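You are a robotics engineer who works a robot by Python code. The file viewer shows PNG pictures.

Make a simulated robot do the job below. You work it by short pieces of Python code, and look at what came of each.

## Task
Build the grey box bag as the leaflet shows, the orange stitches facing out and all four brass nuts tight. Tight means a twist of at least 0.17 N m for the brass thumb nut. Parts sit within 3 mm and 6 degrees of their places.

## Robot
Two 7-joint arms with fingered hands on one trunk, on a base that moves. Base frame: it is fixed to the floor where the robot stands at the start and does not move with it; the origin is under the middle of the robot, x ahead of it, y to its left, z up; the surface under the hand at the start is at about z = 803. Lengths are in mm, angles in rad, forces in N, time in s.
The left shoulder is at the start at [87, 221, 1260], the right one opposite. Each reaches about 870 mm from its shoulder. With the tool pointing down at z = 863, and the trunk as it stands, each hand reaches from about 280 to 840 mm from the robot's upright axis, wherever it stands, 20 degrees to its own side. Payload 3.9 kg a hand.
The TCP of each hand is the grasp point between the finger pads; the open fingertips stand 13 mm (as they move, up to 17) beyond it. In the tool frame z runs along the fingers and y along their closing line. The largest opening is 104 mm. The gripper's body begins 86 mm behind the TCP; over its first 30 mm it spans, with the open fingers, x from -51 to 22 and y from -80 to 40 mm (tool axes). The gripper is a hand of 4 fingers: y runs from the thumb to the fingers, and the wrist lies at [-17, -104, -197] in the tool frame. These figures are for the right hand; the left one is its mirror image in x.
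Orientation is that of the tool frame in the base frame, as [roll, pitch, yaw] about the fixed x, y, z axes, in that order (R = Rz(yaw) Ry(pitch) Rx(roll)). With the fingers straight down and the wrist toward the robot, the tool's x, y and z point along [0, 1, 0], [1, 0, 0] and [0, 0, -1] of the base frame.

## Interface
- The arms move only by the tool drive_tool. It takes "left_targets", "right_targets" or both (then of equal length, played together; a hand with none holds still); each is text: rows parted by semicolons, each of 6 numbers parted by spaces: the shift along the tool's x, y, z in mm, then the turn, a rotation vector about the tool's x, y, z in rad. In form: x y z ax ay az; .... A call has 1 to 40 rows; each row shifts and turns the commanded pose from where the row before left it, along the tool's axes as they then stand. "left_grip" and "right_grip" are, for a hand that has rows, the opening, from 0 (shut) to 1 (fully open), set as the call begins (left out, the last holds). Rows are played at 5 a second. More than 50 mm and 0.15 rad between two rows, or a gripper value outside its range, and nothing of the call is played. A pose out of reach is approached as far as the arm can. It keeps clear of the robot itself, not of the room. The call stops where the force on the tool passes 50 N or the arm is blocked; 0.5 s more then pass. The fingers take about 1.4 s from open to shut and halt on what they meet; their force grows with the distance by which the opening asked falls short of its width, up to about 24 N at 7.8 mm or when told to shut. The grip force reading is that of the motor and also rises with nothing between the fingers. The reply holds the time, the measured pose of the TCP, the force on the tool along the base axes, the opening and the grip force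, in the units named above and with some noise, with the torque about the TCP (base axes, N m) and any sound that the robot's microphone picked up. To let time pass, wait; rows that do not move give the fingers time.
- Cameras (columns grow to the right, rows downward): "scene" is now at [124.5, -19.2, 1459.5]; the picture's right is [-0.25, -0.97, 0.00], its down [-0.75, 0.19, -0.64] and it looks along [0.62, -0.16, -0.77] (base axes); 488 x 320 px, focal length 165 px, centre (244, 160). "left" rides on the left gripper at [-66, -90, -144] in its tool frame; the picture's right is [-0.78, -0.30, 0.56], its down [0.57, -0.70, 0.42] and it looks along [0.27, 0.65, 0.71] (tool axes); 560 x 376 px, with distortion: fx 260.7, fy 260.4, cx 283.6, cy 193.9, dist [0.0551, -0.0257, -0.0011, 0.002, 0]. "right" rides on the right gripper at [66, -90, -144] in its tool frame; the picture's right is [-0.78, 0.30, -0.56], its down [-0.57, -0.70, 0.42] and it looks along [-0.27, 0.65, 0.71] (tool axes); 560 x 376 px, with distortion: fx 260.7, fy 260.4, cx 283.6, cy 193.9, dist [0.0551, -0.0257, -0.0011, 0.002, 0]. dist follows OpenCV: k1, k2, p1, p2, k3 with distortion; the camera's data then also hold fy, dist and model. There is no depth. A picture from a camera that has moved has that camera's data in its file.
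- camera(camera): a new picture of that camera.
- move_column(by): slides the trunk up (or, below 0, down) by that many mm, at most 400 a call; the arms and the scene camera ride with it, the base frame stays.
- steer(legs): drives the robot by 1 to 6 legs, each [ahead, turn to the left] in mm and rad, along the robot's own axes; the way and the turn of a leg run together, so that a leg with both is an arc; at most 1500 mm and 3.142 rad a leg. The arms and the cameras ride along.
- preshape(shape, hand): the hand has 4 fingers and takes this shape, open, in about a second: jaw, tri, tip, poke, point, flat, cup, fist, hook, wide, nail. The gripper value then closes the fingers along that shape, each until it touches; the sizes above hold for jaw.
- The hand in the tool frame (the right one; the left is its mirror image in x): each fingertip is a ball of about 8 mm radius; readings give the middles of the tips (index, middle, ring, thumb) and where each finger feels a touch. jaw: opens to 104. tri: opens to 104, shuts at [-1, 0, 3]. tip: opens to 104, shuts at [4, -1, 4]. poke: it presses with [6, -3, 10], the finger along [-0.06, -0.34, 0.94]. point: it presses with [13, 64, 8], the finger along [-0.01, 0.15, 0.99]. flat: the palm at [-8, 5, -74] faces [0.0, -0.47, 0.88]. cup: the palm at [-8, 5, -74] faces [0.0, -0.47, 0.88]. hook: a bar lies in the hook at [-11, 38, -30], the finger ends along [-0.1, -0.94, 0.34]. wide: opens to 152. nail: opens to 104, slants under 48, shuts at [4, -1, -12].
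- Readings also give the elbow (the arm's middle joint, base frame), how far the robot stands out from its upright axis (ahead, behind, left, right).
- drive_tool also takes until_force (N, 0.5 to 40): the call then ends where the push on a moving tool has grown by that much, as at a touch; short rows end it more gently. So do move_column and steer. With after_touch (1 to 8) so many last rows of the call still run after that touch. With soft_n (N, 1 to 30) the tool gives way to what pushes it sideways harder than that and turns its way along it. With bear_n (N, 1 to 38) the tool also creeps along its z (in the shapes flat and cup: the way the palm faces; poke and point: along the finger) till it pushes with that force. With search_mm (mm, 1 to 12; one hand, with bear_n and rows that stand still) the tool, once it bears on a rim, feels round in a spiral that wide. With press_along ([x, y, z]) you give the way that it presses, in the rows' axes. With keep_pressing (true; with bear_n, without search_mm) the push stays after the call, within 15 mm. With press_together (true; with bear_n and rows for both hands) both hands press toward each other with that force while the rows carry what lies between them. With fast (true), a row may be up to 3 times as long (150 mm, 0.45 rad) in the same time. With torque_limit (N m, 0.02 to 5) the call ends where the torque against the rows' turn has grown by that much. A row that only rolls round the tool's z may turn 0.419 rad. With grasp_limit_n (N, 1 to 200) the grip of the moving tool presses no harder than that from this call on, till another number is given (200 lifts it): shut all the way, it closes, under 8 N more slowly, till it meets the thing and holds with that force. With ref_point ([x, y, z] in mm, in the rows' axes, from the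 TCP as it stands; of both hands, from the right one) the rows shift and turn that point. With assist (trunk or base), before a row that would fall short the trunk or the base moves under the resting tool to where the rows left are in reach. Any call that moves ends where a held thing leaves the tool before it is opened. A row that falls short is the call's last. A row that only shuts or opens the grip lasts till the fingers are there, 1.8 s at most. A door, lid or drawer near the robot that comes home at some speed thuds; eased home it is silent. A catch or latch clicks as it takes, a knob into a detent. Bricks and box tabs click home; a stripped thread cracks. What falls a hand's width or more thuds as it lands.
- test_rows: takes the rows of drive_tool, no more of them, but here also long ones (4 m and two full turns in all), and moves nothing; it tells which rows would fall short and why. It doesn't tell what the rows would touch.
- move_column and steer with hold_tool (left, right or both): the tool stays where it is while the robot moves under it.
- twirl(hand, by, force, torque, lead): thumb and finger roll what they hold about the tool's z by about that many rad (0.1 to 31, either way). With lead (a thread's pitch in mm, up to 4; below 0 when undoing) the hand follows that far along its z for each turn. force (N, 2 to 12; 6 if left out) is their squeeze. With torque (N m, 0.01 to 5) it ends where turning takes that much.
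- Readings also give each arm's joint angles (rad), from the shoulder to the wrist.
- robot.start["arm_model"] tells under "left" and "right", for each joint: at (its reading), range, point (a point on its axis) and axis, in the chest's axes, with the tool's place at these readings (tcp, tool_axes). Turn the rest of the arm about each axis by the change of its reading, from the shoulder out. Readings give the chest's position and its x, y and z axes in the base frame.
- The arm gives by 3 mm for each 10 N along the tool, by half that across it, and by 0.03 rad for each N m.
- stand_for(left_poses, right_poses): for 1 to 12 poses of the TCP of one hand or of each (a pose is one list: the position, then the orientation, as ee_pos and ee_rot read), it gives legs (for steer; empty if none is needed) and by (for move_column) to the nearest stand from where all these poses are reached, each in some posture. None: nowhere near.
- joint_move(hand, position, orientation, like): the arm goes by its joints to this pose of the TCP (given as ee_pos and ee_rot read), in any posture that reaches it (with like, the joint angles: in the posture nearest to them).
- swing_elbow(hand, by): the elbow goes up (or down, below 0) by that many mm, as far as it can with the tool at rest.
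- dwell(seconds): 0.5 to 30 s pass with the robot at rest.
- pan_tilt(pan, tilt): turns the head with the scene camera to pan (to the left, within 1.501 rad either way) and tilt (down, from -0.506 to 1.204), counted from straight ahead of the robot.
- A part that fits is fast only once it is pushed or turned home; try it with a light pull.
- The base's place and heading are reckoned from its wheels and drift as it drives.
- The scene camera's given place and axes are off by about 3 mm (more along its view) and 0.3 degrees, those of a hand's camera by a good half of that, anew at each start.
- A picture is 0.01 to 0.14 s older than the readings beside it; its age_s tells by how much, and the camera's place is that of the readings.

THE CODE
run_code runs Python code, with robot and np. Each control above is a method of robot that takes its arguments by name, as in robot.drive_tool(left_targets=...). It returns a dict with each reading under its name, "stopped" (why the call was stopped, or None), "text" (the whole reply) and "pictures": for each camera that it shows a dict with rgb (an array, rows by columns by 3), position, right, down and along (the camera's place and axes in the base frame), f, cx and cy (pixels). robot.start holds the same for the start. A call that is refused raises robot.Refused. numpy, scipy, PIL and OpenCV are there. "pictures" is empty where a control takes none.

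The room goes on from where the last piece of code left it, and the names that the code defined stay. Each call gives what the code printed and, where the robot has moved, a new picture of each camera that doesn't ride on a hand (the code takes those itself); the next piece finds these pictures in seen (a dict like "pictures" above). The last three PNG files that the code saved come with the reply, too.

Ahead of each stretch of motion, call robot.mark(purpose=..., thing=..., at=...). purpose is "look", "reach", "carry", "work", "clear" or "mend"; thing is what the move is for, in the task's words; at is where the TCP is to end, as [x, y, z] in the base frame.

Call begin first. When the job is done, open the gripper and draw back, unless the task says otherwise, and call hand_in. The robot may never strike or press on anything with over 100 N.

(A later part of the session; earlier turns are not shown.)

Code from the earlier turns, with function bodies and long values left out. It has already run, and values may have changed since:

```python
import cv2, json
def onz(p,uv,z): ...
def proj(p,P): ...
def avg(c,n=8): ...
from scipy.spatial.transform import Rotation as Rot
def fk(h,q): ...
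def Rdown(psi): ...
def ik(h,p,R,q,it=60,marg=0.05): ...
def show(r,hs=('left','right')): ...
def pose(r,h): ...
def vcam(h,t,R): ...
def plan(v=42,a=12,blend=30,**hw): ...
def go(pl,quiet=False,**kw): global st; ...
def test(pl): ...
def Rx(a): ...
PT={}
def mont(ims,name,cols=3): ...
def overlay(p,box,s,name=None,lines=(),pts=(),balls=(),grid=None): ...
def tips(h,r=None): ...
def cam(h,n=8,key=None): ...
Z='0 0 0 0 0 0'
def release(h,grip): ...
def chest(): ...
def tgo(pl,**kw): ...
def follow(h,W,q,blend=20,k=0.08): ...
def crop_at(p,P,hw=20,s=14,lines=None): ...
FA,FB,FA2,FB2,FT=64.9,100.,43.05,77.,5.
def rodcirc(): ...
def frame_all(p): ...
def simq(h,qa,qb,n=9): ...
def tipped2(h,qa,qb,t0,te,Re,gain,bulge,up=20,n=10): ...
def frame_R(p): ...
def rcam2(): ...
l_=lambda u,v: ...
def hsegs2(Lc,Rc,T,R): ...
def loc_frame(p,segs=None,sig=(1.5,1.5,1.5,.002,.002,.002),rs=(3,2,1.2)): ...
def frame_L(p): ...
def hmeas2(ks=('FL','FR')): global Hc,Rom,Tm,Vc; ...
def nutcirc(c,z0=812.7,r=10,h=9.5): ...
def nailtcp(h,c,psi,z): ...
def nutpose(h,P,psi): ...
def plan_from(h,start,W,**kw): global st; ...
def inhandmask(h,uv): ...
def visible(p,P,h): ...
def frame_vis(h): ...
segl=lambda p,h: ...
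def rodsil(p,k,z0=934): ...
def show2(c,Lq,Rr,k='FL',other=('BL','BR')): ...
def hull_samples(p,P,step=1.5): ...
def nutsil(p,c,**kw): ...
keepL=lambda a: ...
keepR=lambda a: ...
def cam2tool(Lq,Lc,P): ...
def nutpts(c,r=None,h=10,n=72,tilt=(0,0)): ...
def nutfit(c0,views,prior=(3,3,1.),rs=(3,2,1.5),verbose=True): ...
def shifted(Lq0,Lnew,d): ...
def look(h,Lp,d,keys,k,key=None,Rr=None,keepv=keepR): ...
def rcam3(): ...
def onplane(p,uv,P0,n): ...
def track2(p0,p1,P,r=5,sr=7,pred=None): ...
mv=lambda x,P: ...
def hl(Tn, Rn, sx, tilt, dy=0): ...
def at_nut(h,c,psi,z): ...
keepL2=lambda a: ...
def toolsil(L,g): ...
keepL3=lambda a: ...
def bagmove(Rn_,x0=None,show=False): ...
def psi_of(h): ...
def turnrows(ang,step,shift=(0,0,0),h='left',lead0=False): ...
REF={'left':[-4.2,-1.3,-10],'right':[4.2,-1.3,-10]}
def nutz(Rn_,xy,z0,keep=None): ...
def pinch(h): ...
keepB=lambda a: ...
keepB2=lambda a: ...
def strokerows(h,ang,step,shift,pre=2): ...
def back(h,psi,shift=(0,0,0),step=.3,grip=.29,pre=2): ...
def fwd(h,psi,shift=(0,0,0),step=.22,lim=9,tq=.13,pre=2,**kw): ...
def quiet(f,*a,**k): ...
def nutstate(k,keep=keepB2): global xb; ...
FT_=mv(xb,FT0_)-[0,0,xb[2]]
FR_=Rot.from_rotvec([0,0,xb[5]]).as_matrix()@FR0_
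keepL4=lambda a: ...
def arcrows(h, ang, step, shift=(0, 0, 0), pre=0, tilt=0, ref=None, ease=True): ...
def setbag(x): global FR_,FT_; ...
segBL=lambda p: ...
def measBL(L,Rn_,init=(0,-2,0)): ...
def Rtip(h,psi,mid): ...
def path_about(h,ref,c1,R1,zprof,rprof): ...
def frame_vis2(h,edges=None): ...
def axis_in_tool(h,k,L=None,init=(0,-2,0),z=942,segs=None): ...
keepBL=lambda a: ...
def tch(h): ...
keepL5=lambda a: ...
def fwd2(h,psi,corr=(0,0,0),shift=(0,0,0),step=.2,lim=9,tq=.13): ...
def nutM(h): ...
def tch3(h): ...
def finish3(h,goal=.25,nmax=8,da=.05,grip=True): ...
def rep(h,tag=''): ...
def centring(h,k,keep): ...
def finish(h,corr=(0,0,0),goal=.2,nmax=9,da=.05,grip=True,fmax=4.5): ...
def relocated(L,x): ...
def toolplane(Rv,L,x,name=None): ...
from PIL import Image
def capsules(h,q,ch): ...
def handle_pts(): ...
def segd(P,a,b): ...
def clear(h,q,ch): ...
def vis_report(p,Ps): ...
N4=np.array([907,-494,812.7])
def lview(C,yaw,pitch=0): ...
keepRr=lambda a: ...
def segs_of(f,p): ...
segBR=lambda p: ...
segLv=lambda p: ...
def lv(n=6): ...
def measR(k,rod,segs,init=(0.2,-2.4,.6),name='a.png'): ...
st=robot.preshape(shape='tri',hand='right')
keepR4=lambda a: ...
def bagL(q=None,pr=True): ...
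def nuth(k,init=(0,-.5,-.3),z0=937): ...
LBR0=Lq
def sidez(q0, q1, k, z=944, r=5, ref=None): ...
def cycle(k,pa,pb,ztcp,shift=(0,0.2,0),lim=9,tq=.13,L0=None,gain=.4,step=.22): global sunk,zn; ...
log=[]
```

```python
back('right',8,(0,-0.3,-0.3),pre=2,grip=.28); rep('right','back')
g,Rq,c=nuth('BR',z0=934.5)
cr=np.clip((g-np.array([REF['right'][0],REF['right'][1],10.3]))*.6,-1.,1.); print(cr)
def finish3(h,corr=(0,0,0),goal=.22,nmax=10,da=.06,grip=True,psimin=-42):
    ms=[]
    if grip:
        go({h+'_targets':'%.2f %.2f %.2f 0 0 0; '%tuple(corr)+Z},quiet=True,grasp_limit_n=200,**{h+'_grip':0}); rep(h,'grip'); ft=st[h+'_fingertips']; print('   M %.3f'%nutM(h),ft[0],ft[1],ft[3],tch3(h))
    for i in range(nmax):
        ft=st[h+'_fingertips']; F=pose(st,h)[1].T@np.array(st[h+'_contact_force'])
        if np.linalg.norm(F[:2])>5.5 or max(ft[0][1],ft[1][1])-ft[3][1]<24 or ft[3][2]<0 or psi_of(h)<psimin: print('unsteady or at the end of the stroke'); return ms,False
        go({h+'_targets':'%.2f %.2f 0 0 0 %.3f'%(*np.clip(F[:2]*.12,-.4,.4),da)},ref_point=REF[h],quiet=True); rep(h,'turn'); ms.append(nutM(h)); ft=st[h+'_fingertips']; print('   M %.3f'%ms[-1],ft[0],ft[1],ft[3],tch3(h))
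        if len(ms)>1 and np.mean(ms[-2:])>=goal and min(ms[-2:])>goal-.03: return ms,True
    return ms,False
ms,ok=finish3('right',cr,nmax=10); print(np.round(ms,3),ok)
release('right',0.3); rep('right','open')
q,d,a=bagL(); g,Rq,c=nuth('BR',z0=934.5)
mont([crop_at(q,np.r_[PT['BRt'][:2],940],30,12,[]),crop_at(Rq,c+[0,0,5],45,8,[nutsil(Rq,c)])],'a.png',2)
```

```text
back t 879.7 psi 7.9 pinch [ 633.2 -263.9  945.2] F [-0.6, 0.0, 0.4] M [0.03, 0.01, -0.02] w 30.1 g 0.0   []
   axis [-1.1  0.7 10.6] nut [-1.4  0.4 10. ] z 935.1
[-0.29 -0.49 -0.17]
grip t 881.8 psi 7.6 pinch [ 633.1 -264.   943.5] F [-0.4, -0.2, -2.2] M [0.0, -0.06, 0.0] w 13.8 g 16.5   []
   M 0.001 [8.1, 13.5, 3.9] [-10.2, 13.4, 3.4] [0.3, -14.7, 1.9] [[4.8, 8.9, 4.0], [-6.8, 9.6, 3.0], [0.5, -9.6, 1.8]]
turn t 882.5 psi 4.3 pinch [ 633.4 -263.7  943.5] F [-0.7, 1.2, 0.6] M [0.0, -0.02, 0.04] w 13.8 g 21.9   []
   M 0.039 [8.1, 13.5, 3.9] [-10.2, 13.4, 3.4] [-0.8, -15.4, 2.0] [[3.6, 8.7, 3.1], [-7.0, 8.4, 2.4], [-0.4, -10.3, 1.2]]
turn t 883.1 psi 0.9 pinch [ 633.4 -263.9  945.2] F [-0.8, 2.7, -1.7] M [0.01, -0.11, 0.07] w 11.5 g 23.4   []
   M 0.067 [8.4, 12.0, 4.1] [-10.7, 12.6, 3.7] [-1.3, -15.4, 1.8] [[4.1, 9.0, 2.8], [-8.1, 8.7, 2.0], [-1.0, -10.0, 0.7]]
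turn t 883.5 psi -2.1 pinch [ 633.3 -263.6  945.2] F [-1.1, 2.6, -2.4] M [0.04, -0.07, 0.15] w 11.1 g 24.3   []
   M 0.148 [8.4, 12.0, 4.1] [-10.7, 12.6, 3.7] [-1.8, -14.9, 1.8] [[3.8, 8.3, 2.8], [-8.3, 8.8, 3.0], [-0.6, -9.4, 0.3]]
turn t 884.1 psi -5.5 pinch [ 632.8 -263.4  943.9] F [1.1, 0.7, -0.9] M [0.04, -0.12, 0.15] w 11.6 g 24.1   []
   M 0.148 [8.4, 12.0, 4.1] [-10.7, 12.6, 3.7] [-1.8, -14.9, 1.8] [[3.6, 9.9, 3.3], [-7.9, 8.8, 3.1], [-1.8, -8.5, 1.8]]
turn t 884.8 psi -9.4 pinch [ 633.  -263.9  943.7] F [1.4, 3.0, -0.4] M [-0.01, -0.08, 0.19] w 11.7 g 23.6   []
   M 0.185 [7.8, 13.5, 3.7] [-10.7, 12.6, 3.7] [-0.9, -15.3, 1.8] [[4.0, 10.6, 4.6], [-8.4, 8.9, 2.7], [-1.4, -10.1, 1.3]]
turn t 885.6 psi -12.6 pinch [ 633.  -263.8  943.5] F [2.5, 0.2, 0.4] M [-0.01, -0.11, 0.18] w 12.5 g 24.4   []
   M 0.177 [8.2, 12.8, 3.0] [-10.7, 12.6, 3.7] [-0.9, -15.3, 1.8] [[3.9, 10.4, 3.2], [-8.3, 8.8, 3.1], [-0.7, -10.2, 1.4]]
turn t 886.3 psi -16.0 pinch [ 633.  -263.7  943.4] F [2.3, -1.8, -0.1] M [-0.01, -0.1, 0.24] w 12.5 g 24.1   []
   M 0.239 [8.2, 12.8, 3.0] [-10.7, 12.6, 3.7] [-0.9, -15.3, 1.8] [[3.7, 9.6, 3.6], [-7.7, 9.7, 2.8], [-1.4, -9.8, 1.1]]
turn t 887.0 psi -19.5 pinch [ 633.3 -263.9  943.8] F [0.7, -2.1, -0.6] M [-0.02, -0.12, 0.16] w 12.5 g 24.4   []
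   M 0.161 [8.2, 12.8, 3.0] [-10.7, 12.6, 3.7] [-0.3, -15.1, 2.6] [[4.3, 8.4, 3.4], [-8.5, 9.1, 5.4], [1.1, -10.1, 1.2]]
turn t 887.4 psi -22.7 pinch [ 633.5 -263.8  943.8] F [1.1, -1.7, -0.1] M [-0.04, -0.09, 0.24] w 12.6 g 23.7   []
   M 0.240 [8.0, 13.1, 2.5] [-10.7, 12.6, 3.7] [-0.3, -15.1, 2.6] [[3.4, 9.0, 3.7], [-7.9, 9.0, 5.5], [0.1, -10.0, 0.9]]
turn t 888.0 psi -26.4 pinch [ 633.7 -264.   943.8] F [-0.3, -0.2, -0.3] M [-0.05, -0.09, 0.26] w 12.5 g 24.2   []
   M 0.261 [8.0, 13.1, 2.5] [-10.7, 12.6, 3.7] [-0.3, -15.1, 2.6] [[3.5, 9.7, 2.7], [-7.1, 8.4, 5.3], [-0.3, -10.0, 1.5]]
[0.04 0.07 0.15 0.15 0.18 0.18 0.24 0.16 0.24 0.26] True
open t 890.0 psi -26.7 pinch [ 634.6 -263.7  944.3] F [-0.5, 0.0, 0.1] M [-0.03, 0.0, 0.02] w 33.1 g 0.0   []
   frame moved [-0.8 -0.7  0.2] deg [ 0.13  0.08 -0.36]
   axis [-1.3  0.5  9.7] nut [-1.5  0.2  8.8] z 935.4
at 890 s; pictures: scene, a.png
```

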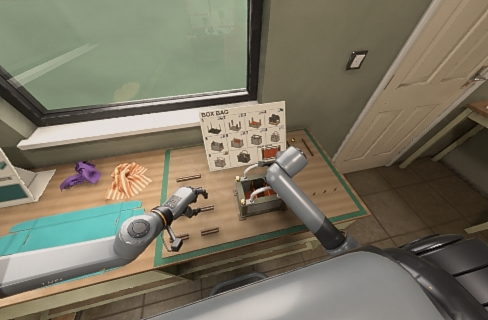

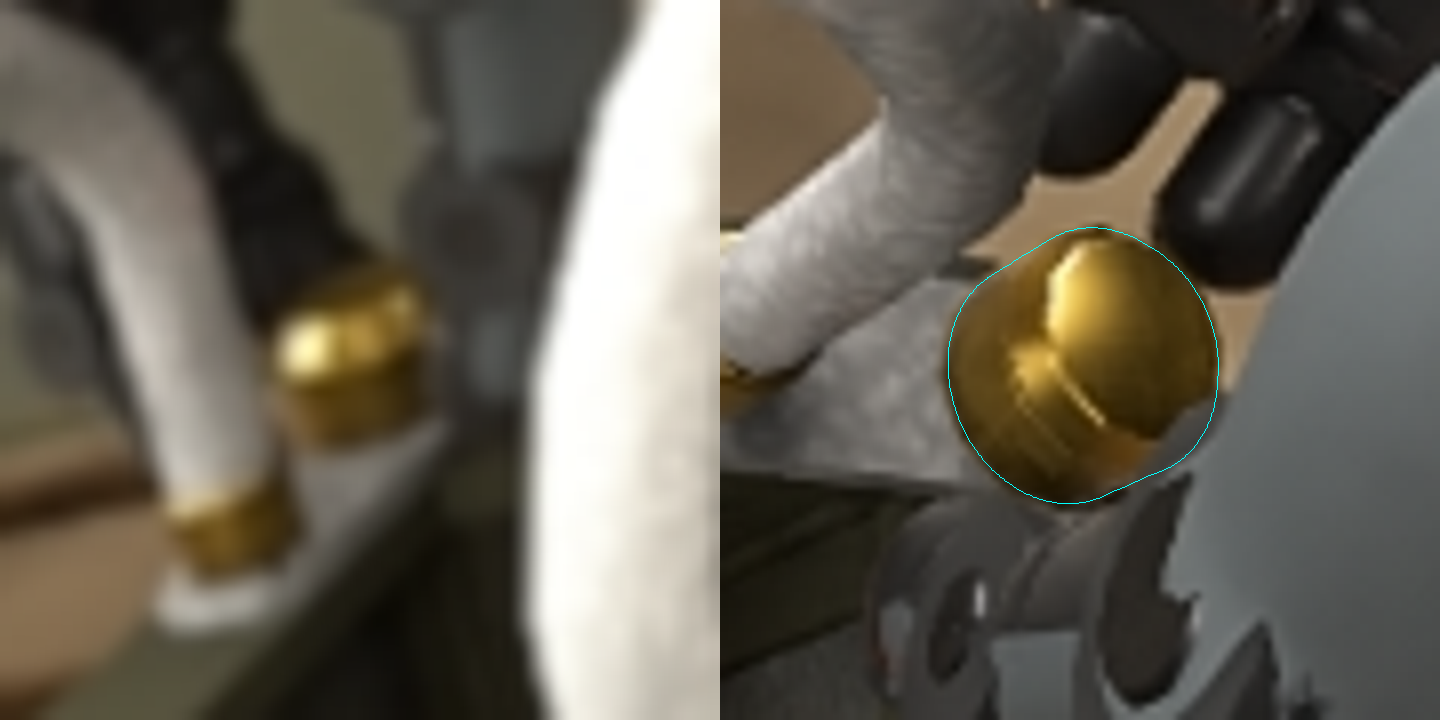

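```python
print(chest(),st['left_joint angles'],st['left_elbow'],st['right_joint angles'],st['right_elbow'])
tl,Rl=pose(st,'left'); print(tl, fk('left',st['left_joint angles'])[2][5]+chest())
ql=np.array(st['left_joint angles'])
for dz in (0,-40,-80,-120,-160,-190):
    ql,ok=ik('left',tl-chest()-[0,0,dz],Rl,ql); P=fk('left',ql)[2]+chest()+[0,0,dz]; print(dz,ok,ql.round(2),P[3].round(),P[4].round())
ql=np.array(st['left_joint angles'])
for dz in (40,80,120,160):
    ql,ok=ik('left',tl-chest()-[0,0,dz],Rl,ql); P=fk('left',ql)[2]+chest()+[0,0,dz]; print(dz,ok,ql.round(2),P[3].round())
print('FR')
for dz in (0,40,80,120,160):
    out=[]
    for psi in (22,-15,-50):
        qq,ok=ik('right',np.r_[PT['FRt'][:2],945]-chest()-[0,0,dz],Rdown(psi),st['right_joint angles']); out.append((ok,qq.round(2).tolist()))
    print(dz,out)
print('N4')
for psi in (-40,-30,-20):
    p,R=nailtcp('right',N4,psi,807)
    for dz in (-150,-170,-190,-220):
        qq,ok=ik('right',p-chest()-[0,0,dz],R,[.8,.3,-.3,.9,.3,-1.2,0]); P=fk('right',qq)[2]+chest()+[0,0,dz]; print(psi,dz,ok,qq.round(2),P[3].round(),clear('right',qq,chest()+[0,0,dz]))
S=avg('scene',8); overlay(S,(180,90,400,250),6,'a.png',lines=[nutsil(S,N4)])
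```

```text
[ 146.6   -0.3 1305.9] [0.888, 1.384, -1.778, 2.279, -0.771, -0.532, 2.15] [352.5, 481.0, 1284.3] [-0.093, 0.403, -0.346, 2.131, -0.152, -1.478, 0.902] [216.4, -326.8, 1034.3]
[554.4  64.5 973.4] [ 438.23  197.59 1111.34]
0 True [ 0.89  1.38 -1.78  2.28 -0.77 -0.53  2.15] [ 354.  483. 1283.] [ 392.  414. 1201.]
-40 True [ 0.98  1.47 -1.79  2.39 -0.65 -0.52  2.07] [ 346.  488. 1270.] [ 386.  416. 1193.]
-80 True [ 1.47  1.52 -2.2   2.46 -0.66 -0.53  2.25] [ 357.  477. 1293.] [ 398.  411. 1212.]
-120 False [ 1.9   1.52 -2.52  2.46 -0.73 -0.45  2.47] [ 352.  464. 1305.] [ 403.  405. 1223.]
-160 False [ 2.01  1.62 -2.52  2.46 -0.69 -0.3   2.47] [ 327.  472. 1271.] [ 390.  413. 1199.]
-190 False [ 2.09  1.68 -2.52  2.46 -0.66 -0.2   2.46] [ 309.  477. 1243.] [ 381.  418. 1178.]
40 True [ 0.81  1.3  -1.75  2.15 -0.89 -0.53  2.23] [ 359.  476. 1295.]
80 True [ 0.74  1.21 -1.73  2.02 -1.   -0.52  2.32] [ 361.  467. 1308.]
120 True [ 0.67  1.12 -1.71  1.88 -1.12 -0.5   2.42] [ 362.  456. 1322.]
160 True [ 0.62  1.04 -1.69  1.73 -1.26 -0.49  2.54] [ 362.  443. 1337.]
FR
0 [(True, [-0.49, 0.45, -0.09, 2.46, 0.47, -1.24, -0.09]), (True, [-0.48, 0.52, -0.35, 2.45, -0.14, -1.31, 0.77]), (True, [-0.35, 0.29, -0.47, 2.31, -0.51, -1.68, 1.22])]
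40 [(True, [-0.51, 0.84, -0.24, 2.37, 0.45, -0.91, 0.22]), (True, [-0.51, 0.52, -0.38, 2.34, -0.19, -1.19, 0.81]), (True, [-0.39, 0.28, -0.47, 2.21, -0.54, -1.56, 1.27])]
80 [(True, [-0.49, 0.85, -0.33, 2.26, 0.39, -0.8, 0.25]), (True, [-0.51, 0.51, -0.41, 2.22, -0.23, -1.08, 0.85]), (True, [-0.41, 0.27, -0.47, 2.1, -0.56, -1.45, 1.32])]
120 [(True, [-0.45, 0.84, -0.41, 2.14, 0.34, -0.7, 0.27]), (True, [-0.5, 0.49, -0.43, 2.1, -0.28, -0.97, 0.9]), (True, [-0.42, 0.26, -0.47, 1.98, -0.58, -1.34, 1.38])]
160 [(True, [-0.4, 0.82, -0.49, 2.01, 0.28, -0.6, 0.31]), (True, [-0.48, 0.46, -0.45, 1.96, -0.33, -0.87, 0.95]), (True, [-0.41, 0.24, -0.47, 1.85, -0.61, -1.25, 1.44])]
N4
-40 -150 True [ 1.12  0.63 -1.2   0.33  1.05 -0.76  0.85] [ 494. -319. 1080.] {'upper': 80, 'elbow': 86, 'fore': 108, 'wrist': 190, 'flange': 240, 'cam': 261}
-40 -170 True [ 1.11  0.51 -0.3   0.23  0.28 -0.84  0.67] [ 502. -300. 1066.] {'upper': 55, 'elbow': 60, 'fore': 84, 'wrist': 197, 'flange': 240, 'cam': 261}
-40 -190 True [ 1.04  0.52 -0.11  0.41  0.14 -0.95  0.65] [ 493. -311. 1031.] {'upper': 48, 'elbow': 53, 'fore': 82, 'wrist': 198, 'flange': 240, 'cam': 262}
-40 -220 True [ 1.02  0.54 -0.08  0.53  0.13 -1.06  0.63] [ 490. -319.  998.] {'upper': 45, 'elbow': 50, 'fore': 84, 'wrist': 199, 'flange': 240, 'cam': 262}
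-30 -150 True [ 1.09  0.63 -0.94  0.32  0.97 -0.73  0.55] [ 492. -323. 1078.] {'upper': 82, 'elbow': 88, 'fore': 115, 'wrist': 199, 'flange': 248, 'cam': 252}
-30 -170 True [ 1.07  0.53 -0.14  0.31  0.3  -0.83  0.4 ] [ 496. -312. 1059.] {'upper': 62, 'elbow': 67, 'fore': 94, 'wrist': 205, 'flange': 248, 'cam': 252}
-30 -190 True [ 1.01  0.55 -0.1   0.46  0.27 -0.93  0.41] [ 488. -322. 1027.] {'upper': 57, 'elbow': 62, 'fore': 95, 'wrist': 205, 'flange': 248, 'cam': 252}
-30 -220 True [ 0.99  0.57 -0.08  0.58  0.26 -1.03  0.41] [ 484. -329.  994.] {'upper': 55, 'elbow': 61, 'fore': 97, 'wrist': 204, 'flange': 248, 'cam': 252}
-20 -150 False [ 1.14  0.71 -1.31  0.36  1.48 -0.64  0.31] [ 490. -336. 1091.] {'upper': 101, 'elbow': 107, 'fore': 135, 'wrist': 208, 'flange': 259, 'cam': 244}
-20 -170 True [ 1.09  0.6  -0.4   0.29  0.7  -0.78  0.17] [ 496. -321. 1068.] {'upper': 74, 'elbow': 81, 'fore': 113, 'wrist': 215, 'flange': 260, 'cam': 245}
-20 -190 True [ 1.04  0.57 -0.09  0.42  0.42 -0.9   0.15] [ 490. -326. 1036.] {'upper': 64, 'elbow': 71, 'fore': 105, 'wrist': 216, 'flange': 260, 'cam': 245}
-20 -220 True [ 1.01  0.59 -0.06  0.55  0.4  -1.    0.17] [ 484. -334. 1002.] {'upper': 62, 'elbow': 68, 'fore': 107, 'wrist': 215, 'flange': 260, 'cam': 246}
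at 890 s; pictures: a.png
```

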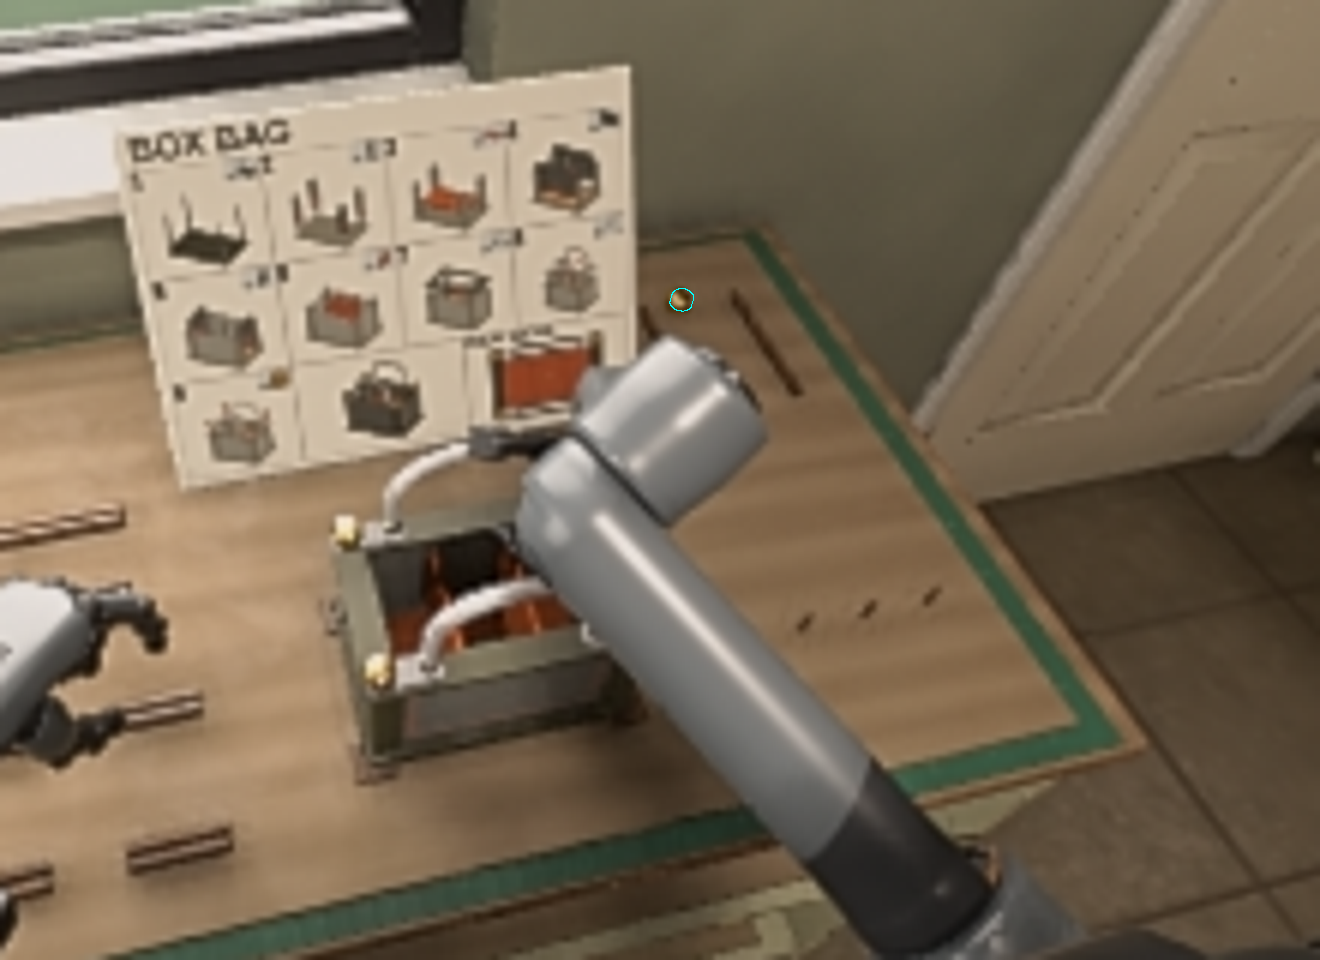

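```python
print({k:np.round(PT[k],1) for k in PT if k.startswith('lf')})
Rc=cam('right'); 
nL=np.array([1,0,-.555]); nL/=np.linalg.norm(nL)
print('from scene',[onplane(S,np.array(uv),np.array([794.5,-180,815.]),nL).round() for uv in ([180+630/6,90+67/6],[180+636/6,90+350/6],[180+117/6,90+128/6])])
overlay(Rc,(0,0,560,376),2.5,'r.png',lines=[nutsil(Rc,N4)])
for psi in (-30,-20,-10):
    p,R=nailtcp('right',N4,psi,807); print(psi,(p+R@[66,-90,-144]).round(),(p+R@[40,-90,-165]).round())
```

```text
{'lfTL': array([ 949.4,   21.2, 1077.3]), 'lfTR': array([ 933.9, -398.6, 1077.8]), 'lf2': array([449.7, 588.8, 816. ])}
from scene [array([[ 938., -398., 1073.]]), array([[ 819., -397.,  859.]]), array([[ 942.,   15., 1081.]])]
-30 [ 861. -396.  951.] [ 848. -419.  972.]
-20 [ 845. -406.  951.] [ 836. -430.  972.]
-10 [ 831. -418.  951.] [ 826. -443.  972.]
at 890 s; pictures: r.png
```

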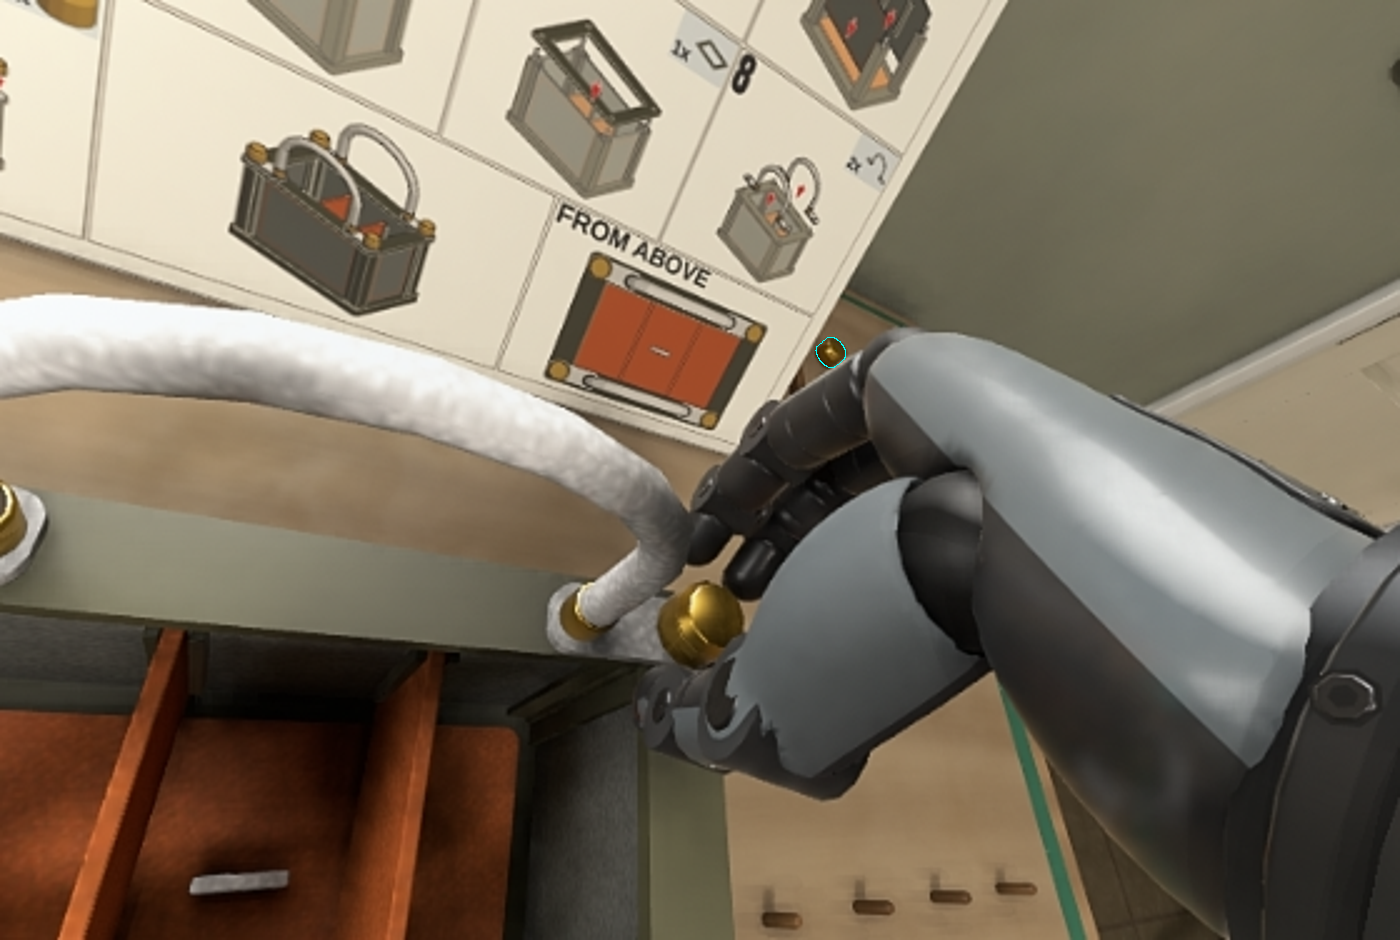

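```python
def leafgap(p,R):
    C=p+R@[66,-90,-144]; r_=R@[-.78,.30,-.56]; d_=R@[-.57,-.70,.42]; a_=R@[-.27,.65,.71]
    B=np.array([C+r_*i*23+d_*j*14-a_*k*25 for i in (-1,1) for j in (-1,1) for k in (0,1)])
    e0=np.array([788.,-397,815]); e1=PT['lfTR']; Ls=np.array([e0+(e1-e0)*s+[0.035*y,y,0] for s in np.linspace(0,1,80) for y in (0,5,10,20,30)])
    return round(float(np.min(np.linalg.norm(B[:,None]-Ls[None],axis=2))),1)
for psi in (-10,-5,0,5):
    for tilt in (0,3):
        p,R=nailtcp('right',N4,psi,807); R=R@Rx(-tilt); res=[]
        for dz in (-190,-220,-250,-280):
            qq,ok=ik('right',p-chest()-[0,0,dz],R,[1,.6,-.1,.6,.6,-1.,-.2],it=200); res.append((dz,ok,round(qq[3],2),min(clear('right',qq,chest()+[0,0,dz]).values())))
        print(psi,tilt,'z',R[:,2].round(2),'leaf',leafgap(p,R),res)
for psi in (-5,0):
    p,R=nailtcp('right',N4,psi,806); print(psi,robot.stand_for(right_poses=[list(p)+list(Rot.from_matrix(R).as_euler('xyz'))])['text'])
Image.fromarray(cv2.resize(S['rgb'][190:320,120:400],None,fx=6,fy=6,interpolation=cv2.INTER_CUBIC)).save('a.png')
```

```text
-10 0 z [ 0.  0. -1.] leaf 19.1 [(-190, True, np.float64(0.34), 86), (-220, True, np.float64(0.44), 68), (-250, True, np.float64(0.54), 68), (-280, True, np.float64(0.59), 68)]
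-10 3 z [ 0.05 -0.01 -1.  ] leaf 22.9 [(-190, True, np.float64(0.52), 76), (-220, True, np.float64(0.63), 76), (-250, True, np.float64(0.7), 78), (-280, True, np.float64(0.73), 79)]
-5 0 z [ 0.  0. -1.] leaf 26.5 [(-190, False, np.float64(0.36), 99), (-220, True, np.float64(0.33), 77), (-250, True, np.float64(0.43), 66), (-280, True, np.float64(0.51), 66)]
-5 3 z [ 0.05 -0.   -1.  ] leaf 30.3 [(-190, True, np.float64(0.4), 78), (-220, True, np.float64(0.56), 76), (-250, True, np.float64(0.64), 77), (-280, True, np.float64(0.68), 78)]
0 0 z [ 0.  0. -1.] leaf 34.5 [(-190, False, np.float64(0.24), 87), (-220, False, np.float64(0.36), 94), (-250, False, np.float64(0.36), 86), (-280, True, np.float64(0.31), 63)]
0 3 z [ 0.05  0.   -1.  ] leaf 38.3 [(-190, False, np.float64(0.36), 102), (-220, True, np.float64(0.41), 76), (-250, True, np.float64(0.54), 75), (-280, True, np.float64(0.6), 76)]
5 0 z [ 0.  0. -1.] leaf 43.1 [(-190, False, np.float64(0.63), 136), (-220, False, np.float64(0.23), 80), (-250, False, np.float64(0.3), 81), (-280, False, np.float64(0.36), 83)]
5 3 z [ 0.05  0.   -1.  ] leaf 46.9 [(-190, False, np.float64(0.26), 94), (-220, False, np.float64(0.36), 98), (-250, True, np.float64(0.33), 76), (-280, True, np.float64(0.44), 71)]
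-5 legs: [[0.0, 1.374], [-382.4, 0.0], [0.0, -0.326]]
by: -300.0
0 legs: [[0.0, 1.374], [-382.4, 0.0], [0.0, -0.326]]
by: -300.0
at 890 s; pictures: scene, a.png
```

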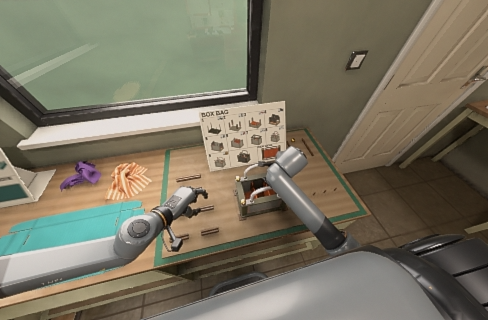

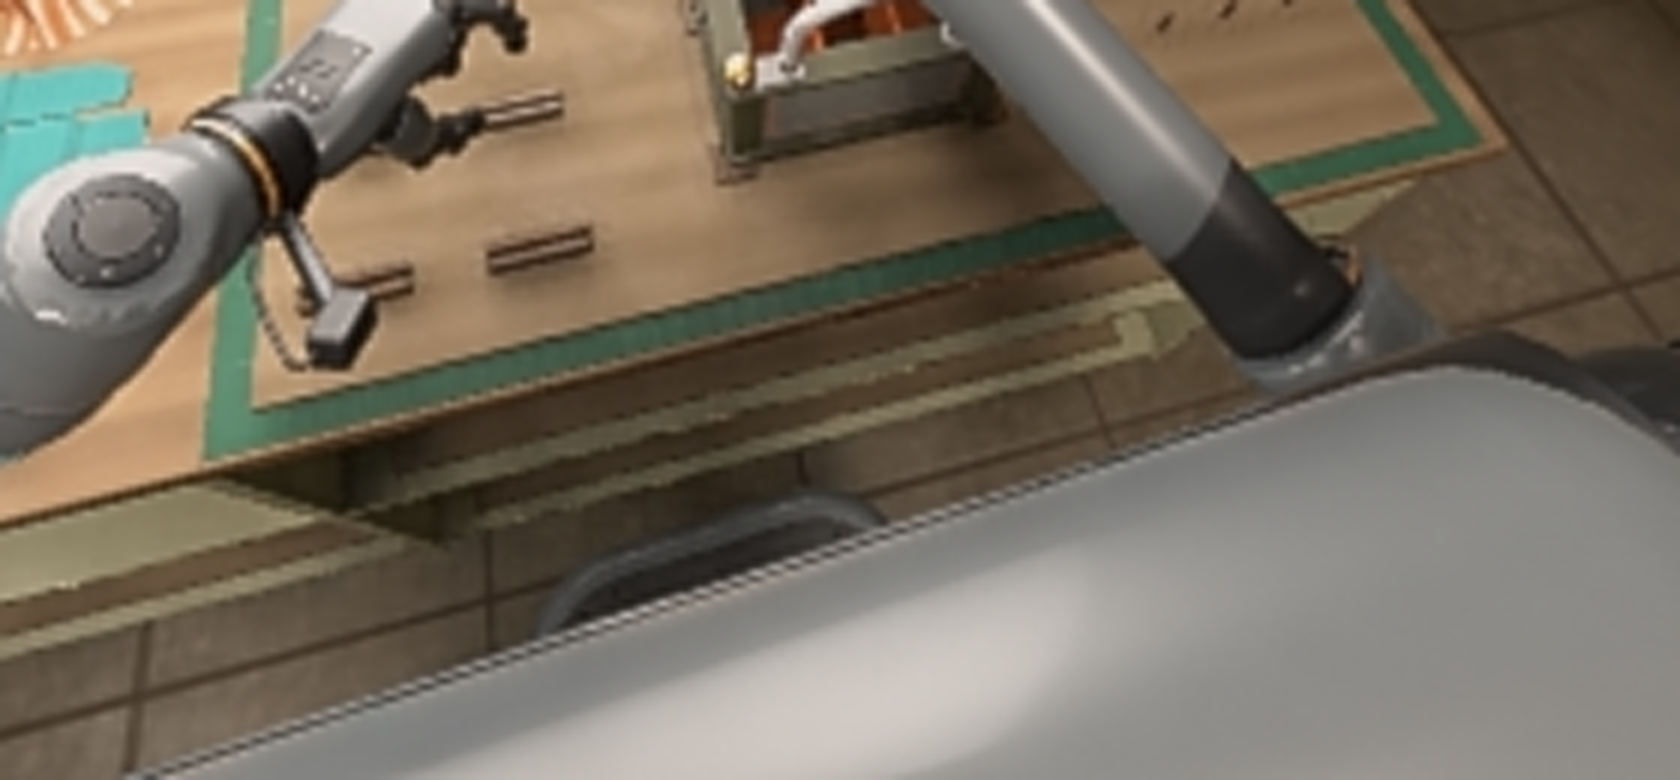

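```python
print('far edge of the bench',[onz(S,np.array([180+u/6,90+v/6]),810).round() for u,v in ((745,228),(645,243),(10,345))])
print('far edge, hand camera',[onz(Rc,np.array([u/2.5,v/2.5]),810).round() for u,v in ((848,292),(905,322))])
fr=np.array([FT_+FR_@[sx*FA,y,0] for sx in (-1,1) for y in np.linspace(-FB,FB,12)]+[FT_+FR_@[x,sy*FB,0] for sy in (-1,1) for x in np.linspace(-FA,FA,8)]+[PT[k+'t'] for k in ('FL','FR','BL','BR')])
HPt=np.r_[handle_pts(),fr]
def nail4(c,z,psi=-8,tilt=1.0):
    R=Rdown(psi)@Rx(-tilt); return np.array([c[0],c[1],z])-R@[4.3,-1.5,0],R
DZ=240
pe,Re=nail4(N4,805+DZ); ph,Rh=nail4(N4,865+DZ)
t,R=pose(st,'right')
WR=[(t+[0,0,25],R),(t+[5,-30,55],Rdown(-22)),(np.array([790,-450,1070.]),Rdown(-10)),(ph,Rh)]
for p_,ps,q_1,el in follow('right',WR+[(pe,Re)],st['right_joint angles'],k=0)[::10]: print(p_.round(),q_1.round(2),el.round(),min(clear('right',q_1,chest()).values()),'low',clear('right',q_1,chest()-[0,0,DZ]) if p_[0]>880 else '', leafgap(p_,Rdown(ps)))
test(plan(right=WR+[(pe,Re)]))
tl,Rl=pose(st,'left'); WL=[(tl+[0,0,170],Rl)]
test(plan(right=WR,left=WL))
```

```text
far edge of the bench [array([1002., -616.,  810.]), array([1006., -499.,  810.]), array([1019.,  169.,  810.])]
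far edge, hand camera [array([1001., -545.,  810.]), array([ 997., -620.,  810.])]
[ 634. -262.  944.] [-0.09  0.4  -0.35  2.13 -0.15 -1.48  0.9 ] [ 217. -328. 1035.] 41 low  365.0
[ 637. -280.  987.] [-0.05  0.44 -0.26  2.21 -0.04 -1.56  0.8 ] [ 230. -340. 1040.] 81 low  374.5
[ 660. -315. 1009.] [ 0.02  0.49 -0.14  2.17  0.12 -1.56  0.68] [ 251. -356. 1050.] 114 low  354.4
[ 693. -349. 1025.] [ 0.11  0.54 -0.05  2.06  0.25 -1.53  0.58] [ 280. -370. 1063.] 143 low  325.0
[ 726. -383. 1040.] [ 0.21  0.6   0.01  1.92  0.36 -1.49  0.48] [ 309. -383. 1080.] 170 low  298.2
[ 759. -418. 1056.] [ 0.33  0.66  0.04  1.76  0.47 -1.45  0.37] [ 338. -393. 1101.] 186 low  273.0
[ 794. -450. 1071.] [ 0.46  0.71  0.04  1.56  0.55 -1.4   0.25] [ 370. -399. 1128.] 204 low  249.0
[ 837. -469. 1084.] [ 0.64  0.73 -0.01  1.31  0.59 -1.33  0.17] [ 409. -394. 1160.] 213 low  221.5
[ 882. -488. 1097.] [ 0.86  0.73 -0.08  0.97  0.63 -1.23  0.05] [ 452. -378. 1206.] 218 low {'upper': 69, 'elbow': 72, 'fore': 100, 'wrist': 188, 'flange': 234, 'cam': 188} 200.3
[ 908. -498. 1084.] [ 1.04  0.7  -0.15  0.64  0.67 -1.09 -0.06] [ 480. -357. 1243.] 229 low {'upper': 57, 'elbow': 64, 'fore': 98, 'wrist': 210, 'flange': 250, 'cam': 210} 174.5
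14 rows: every row is in reach
right fingertips at the last pose, as now bent (base frame): [[931.0, -492.0, 1042.0], [929.0, -512.0, 1042.0], [895.0, -526.0, 1099.0], [884.0, -495.0, 1043.0]]
13 rows: left hand would fall short: row 9, 10, 11, 12 (row 9: joint 3, 4 at its end (1 is at the shoulder); short by 8.0 mm and 0.0 rad; another posture of the arm reaches the last pose; with assist the robot looks for a place from which the rows are in reach)
left fingertips at the last pose, as now bent (base frame): [[568.0, 45.0, 1150.0], [546.0, 92.0, 1182.0], [553.0, 111.0, 1185.0], [534.0, 76.0, 1132.0]]
right fingertips at the last pose, as now bent (base frame): [[932.0, -492.0, 1102.0], [929.0, -512.0, 1102.0], [896.0, -526.0, 1159.0], [884.0, -495.0, 1103.0]]
at 890 s; pictures: scene
```

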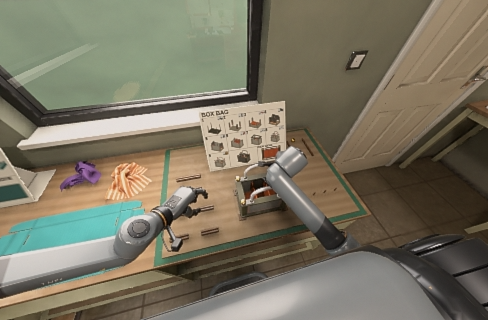

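```python
best=[]
for tx,ty in ((600,150),(600,200),(570,220),(560,260),(620,120)):
    for yaw in (-10,-20,-30):
        for pit in (-5,-12,-20):
            _,R_=lview([0,0,0],12+yaw,-3+pit); t_=np.array([tx,ty,1143.])
            qq,ok=ik('left',t_-chest(),R_,st['left_joint angles'],marg=.15)
            q=vcam('left',t_+[0,0,74],R_); uv=proj(q,np.array([np.r_[PT['FRt'][:2],941],[510,-70,815],[650,-270,930]]))
            P=np.r_[PT['FRt'][:2],941]; d=P-q['position']; L=np.linalg.norm(d); d/=L; W=handle_pts()-q['position']; al=W@d; gap=np.linalg.norm(W-al[:,None]*d,axis=1)[al<L].min()-5
            if ok and (uv[:,0]<540).all() and (uv[:,1]>15).all() and (uv[:,1]<360).all() and not inhandmask('left',uv).any(): best.append((round(gap,1),round(L),tx,ty,yaw,pit,uv[0].round().tolist(),qq.round(2).tolist()))
for b in sorted(best,key=lambda b:b[1]-6*b[0])[:8]: print(b)
```

```text
(np.float64(-1.1), 592, 620, 120, -10, -5, [533.0, 175.0], [2.03, 1.7, -2.42, 2.26, -0.39, 0.13, 2.14])
(np.float64(0.3), 616, 600, 150, -10, -5, [519.0, 163.0], [1.43, 1.88, -1.78, 2.28, -0.66, 0.28, 2.34])
(np.float64(-1.7), 607, 620, 120, -20, -5, [482.0, 171.0], [1.44, 1.7, -1.74, 2.15, -0.53, 0.37, 2.17])
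(np.float64(-0.7), 619, 600, 150, -10, -12, [500.0, 148.0], [2.1, 1.79, -2.4, 2.2, -0.79, 0.38, 2.56])
(np.float64(-3.1), 609, 620, 120, -20, -12, [465.0, 154.0], [2.09, 1.58, -2.41, 2.12, -0.37, 0.38, 2.14])
(np.float64(-3.4), 609, 620, 120, -20, -20, [448.0, 135.0], [2.08, 1.51, -2.32, 2.03, -0.57, 0.52, 2.44])
(np.float64(-2.0), 620, 600, 150, -10, -20, [481.0, 130.0], [2.16, 1.69, -2.4, 2.13, -0.84, 0.5, 2.73])
(np.float64(-2.4), 620, 620, 120, -30, -5, [439.0, 171.0], [1.15, 1.63, -1.41, 2.04, -0.54, 0.58, 2.08])
at 890 s; pictures: none, as the robot has not moved
```

```python
_,Rl2=lview([0,0,0],12-14,-3-4); WL=[(np.array([612,135,1143.]),Rl2)]
robot.mark(purpose='reach',thing='last brass nut',at=[float(x) for x in nail4(N4,807)[0].round()])
tgo(plan(right=WR,left=WL,blend=20,a=10))
print(st['right_joint angles'],st['right_elbow'],st['left_joint angles'],st['left_elbow'],chest(),clear('right',st['right_joint angles'],chest()-[0,0,DZ]))
st=robot.preshape(shape='nail',hand='right')
Rc=cam('right'); c1=nutfit(N4,[(Rc,None)],prior=(5,5,.2),rs=(5,3,1.5))
overlay(Rc,(0,0,560,376),2.5,'r.png',lines=[nutsil(Rc,c1)])
print(tips('left').round(),capsules('left',st['left_joint angles'],chest()))
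```

```text
t 893.2 stopped None
right [ 906.8 -495.7 1106.1] [3.13, 0.001, 1.431] F [0.  1.5 0.6] M [-0.05, 0.09, 0.0] w 33.1 g 0.0
left [ 612.4  136.2 1143.6] [2.822, 0.177, 0.726] F [-0.3  0.4  0. ] M [-0.03, -0.05, 0.01] w 35.4 g 0.0
left joints allow a turn about the tool's z of: [5.76, 0.0]
right joints allow a turn about the tool's z of: [0.873, -0.175]
[1.059, 0.719, -0.148, 0.668, 0.665, -1.143, -0.045] [480.7, -358.6, 1251.1] [1.573, 1.799, -1.925, 2.243, -0.513, 0.271, 2.169] [285.8, 492.7, 1400.8] [ 146.9    0.2 1306. ] {'upper': 63, 'elbow': 70, 'fore': 105, 'wrist': 219, 'flange': 258, 'cam': 215}
nut [ 907.21 -494.29  812.69] bias [-0.83] [26]
[[ 621.  111. 1148.]
 [ 612.  160. 1183.]
 [ 624.  178. 1186.]
 [ 596.  151. 1133.]] {'upper': (array([ 243.21,  299.29, 1351.38]), array([ 285.61,  493.33, 1400.5 ]), 55), 'elbow': (array([ 285.61,  493.33, 1400.5 ]), array([ 379.49,  454.67, 1350.87]), 48), 'fore': (array([ 379.49,  454.67, 1350.87]), array([ 538.66,  323.92, 1244.71]), 36), 'wrist': (array([ 538.66,  323.92, 1244.71]), array([ 537.83,  281.34, 1295.9 ]), 42), 'flange': (array([ 537.89,  284.54, 1292.06]), array([ 581.14,  211.26, 1230.37]), 36), 'cam': (array([ 490.7 ,  202.68, 1262.17]), array([ 508.2 ,  226.88, 1277.16]), 22)}
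at 895 s; pictures: scene, r.png
```

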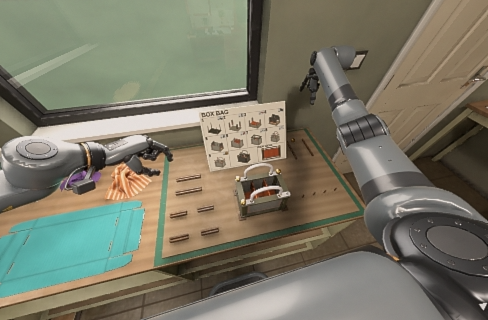

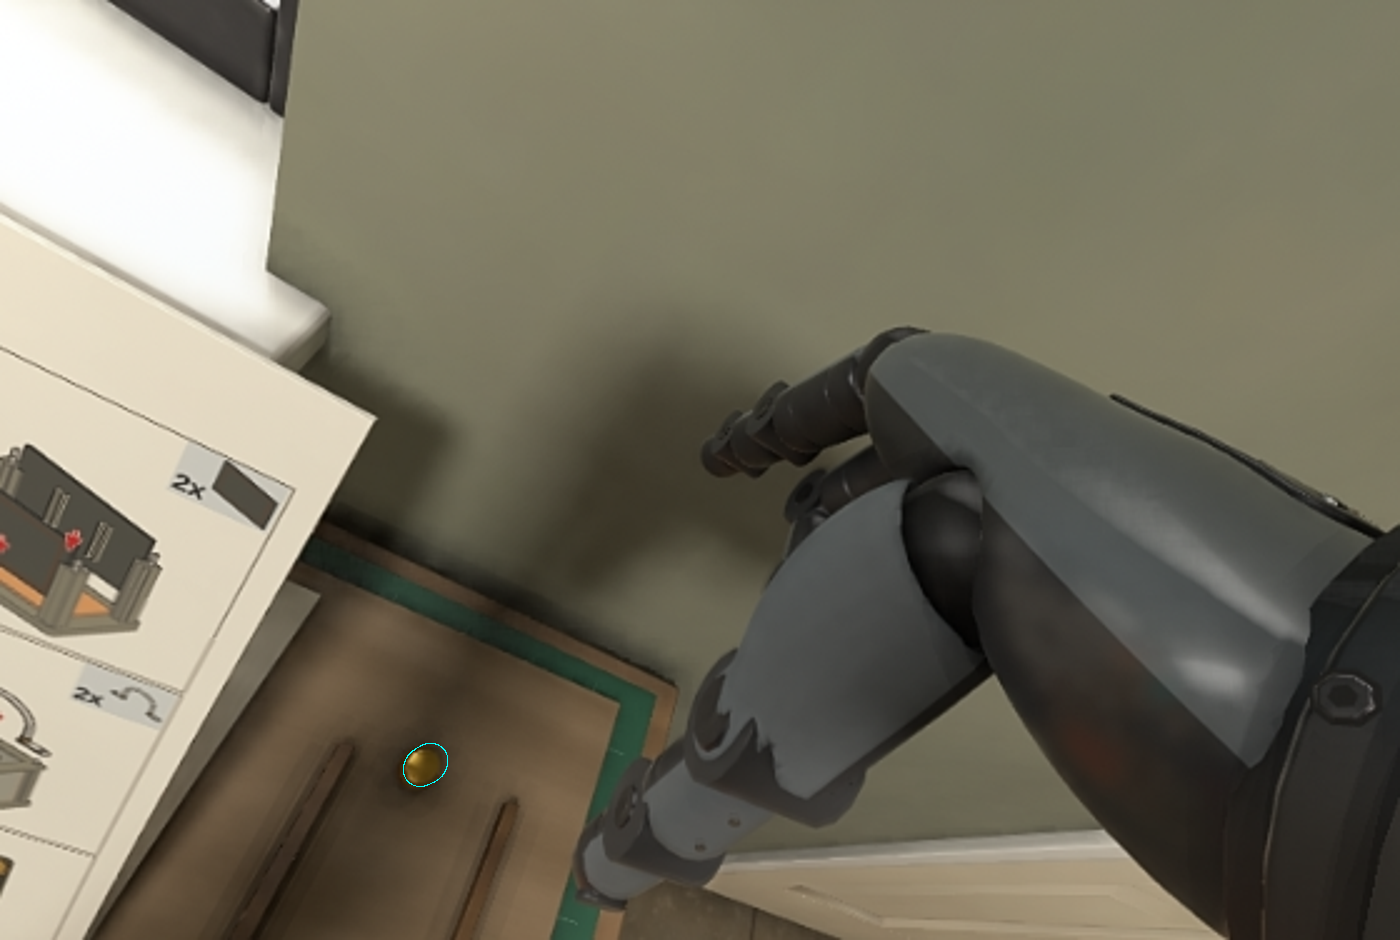

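```python
wl=[onz(Rc,np.array([u/2.5,v/2.5]),810) for u,v in ((330,522),(675,682))]; print(np.round(wl))
a=onplane(Rc,np.array([267/2.5,270/2.5]),np.array([1008.,0,0]),np.array([1.,0,0])); print(a)
a=np.ravel(a); print([onz(Rc,np.array([u/2.5,v/2.5]),a[2]).round() for u,v in ((328,312),(275,357))])
print(tips('right').round())
```

```text
[[1022. -380.  810.]
 [1016. -646.  810.]]
[[1008.   -333.8  1020.08]]
[array([1005., -357., 1020.]), array([ 976., -354., 1020.])]
[[ 966. -492. 1104.]
 [ 902. -506. 1147.]
 [ 895. -524. 1159.]
 [ 848. -488. 1104.]]
at 895 s; pictures: none, as the robot has not moved
```

```python
st=robot.move_column(by=-DZ); show(st); print(chest())
Rc=cam('right'); c1=nutfit(c1,[(Rc,None)],prior=(5,5,.2),rs=(5,3,1.5))
t,R=pose(st,'right'); print('leaf gap',leafgap(t,R),leafgap(*nail4(c1,807)),clear('right',st['right_joint angles'],chest()))
overlay(Rc,(0,0,560,376),2.5,'r.png',lines=[nutsil(Rc,c1)])
S=avg('scene',6); Image.fromarray(cv2.resize(S['rgb'],None,fx=3.5,fy=3.5,interpolation=cv2.INTER_CUBIC)).save('a.png')
```

```text
t 900.1 stopped None
left [611.1 135.5 904. ] [2.822, 0.177, 0.726] F [-1.   0.6 -0.3] M [0.02, 0.0, -0.02] w 35.4 g 0.1
right [ 907.2 -497.8  867.6] [3.128, 0.001, 1.431] F [-0.7  0.2  0.2] M [0.05, -0.03, -0.03] w 97.0 g 0.0
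[ 146.5    0.1 1066. ]
nut [ 904.94 -493.34  812.7 ] bias [0.15] [60]
leaf gap 53.1 25.4 {'upper': 64, 'elbow': 71, 'fore': 106, 'wrist': 219, 'flange': 259, 'cam': 215}
at 902 s; pictures: scene, r.png, a.png
```

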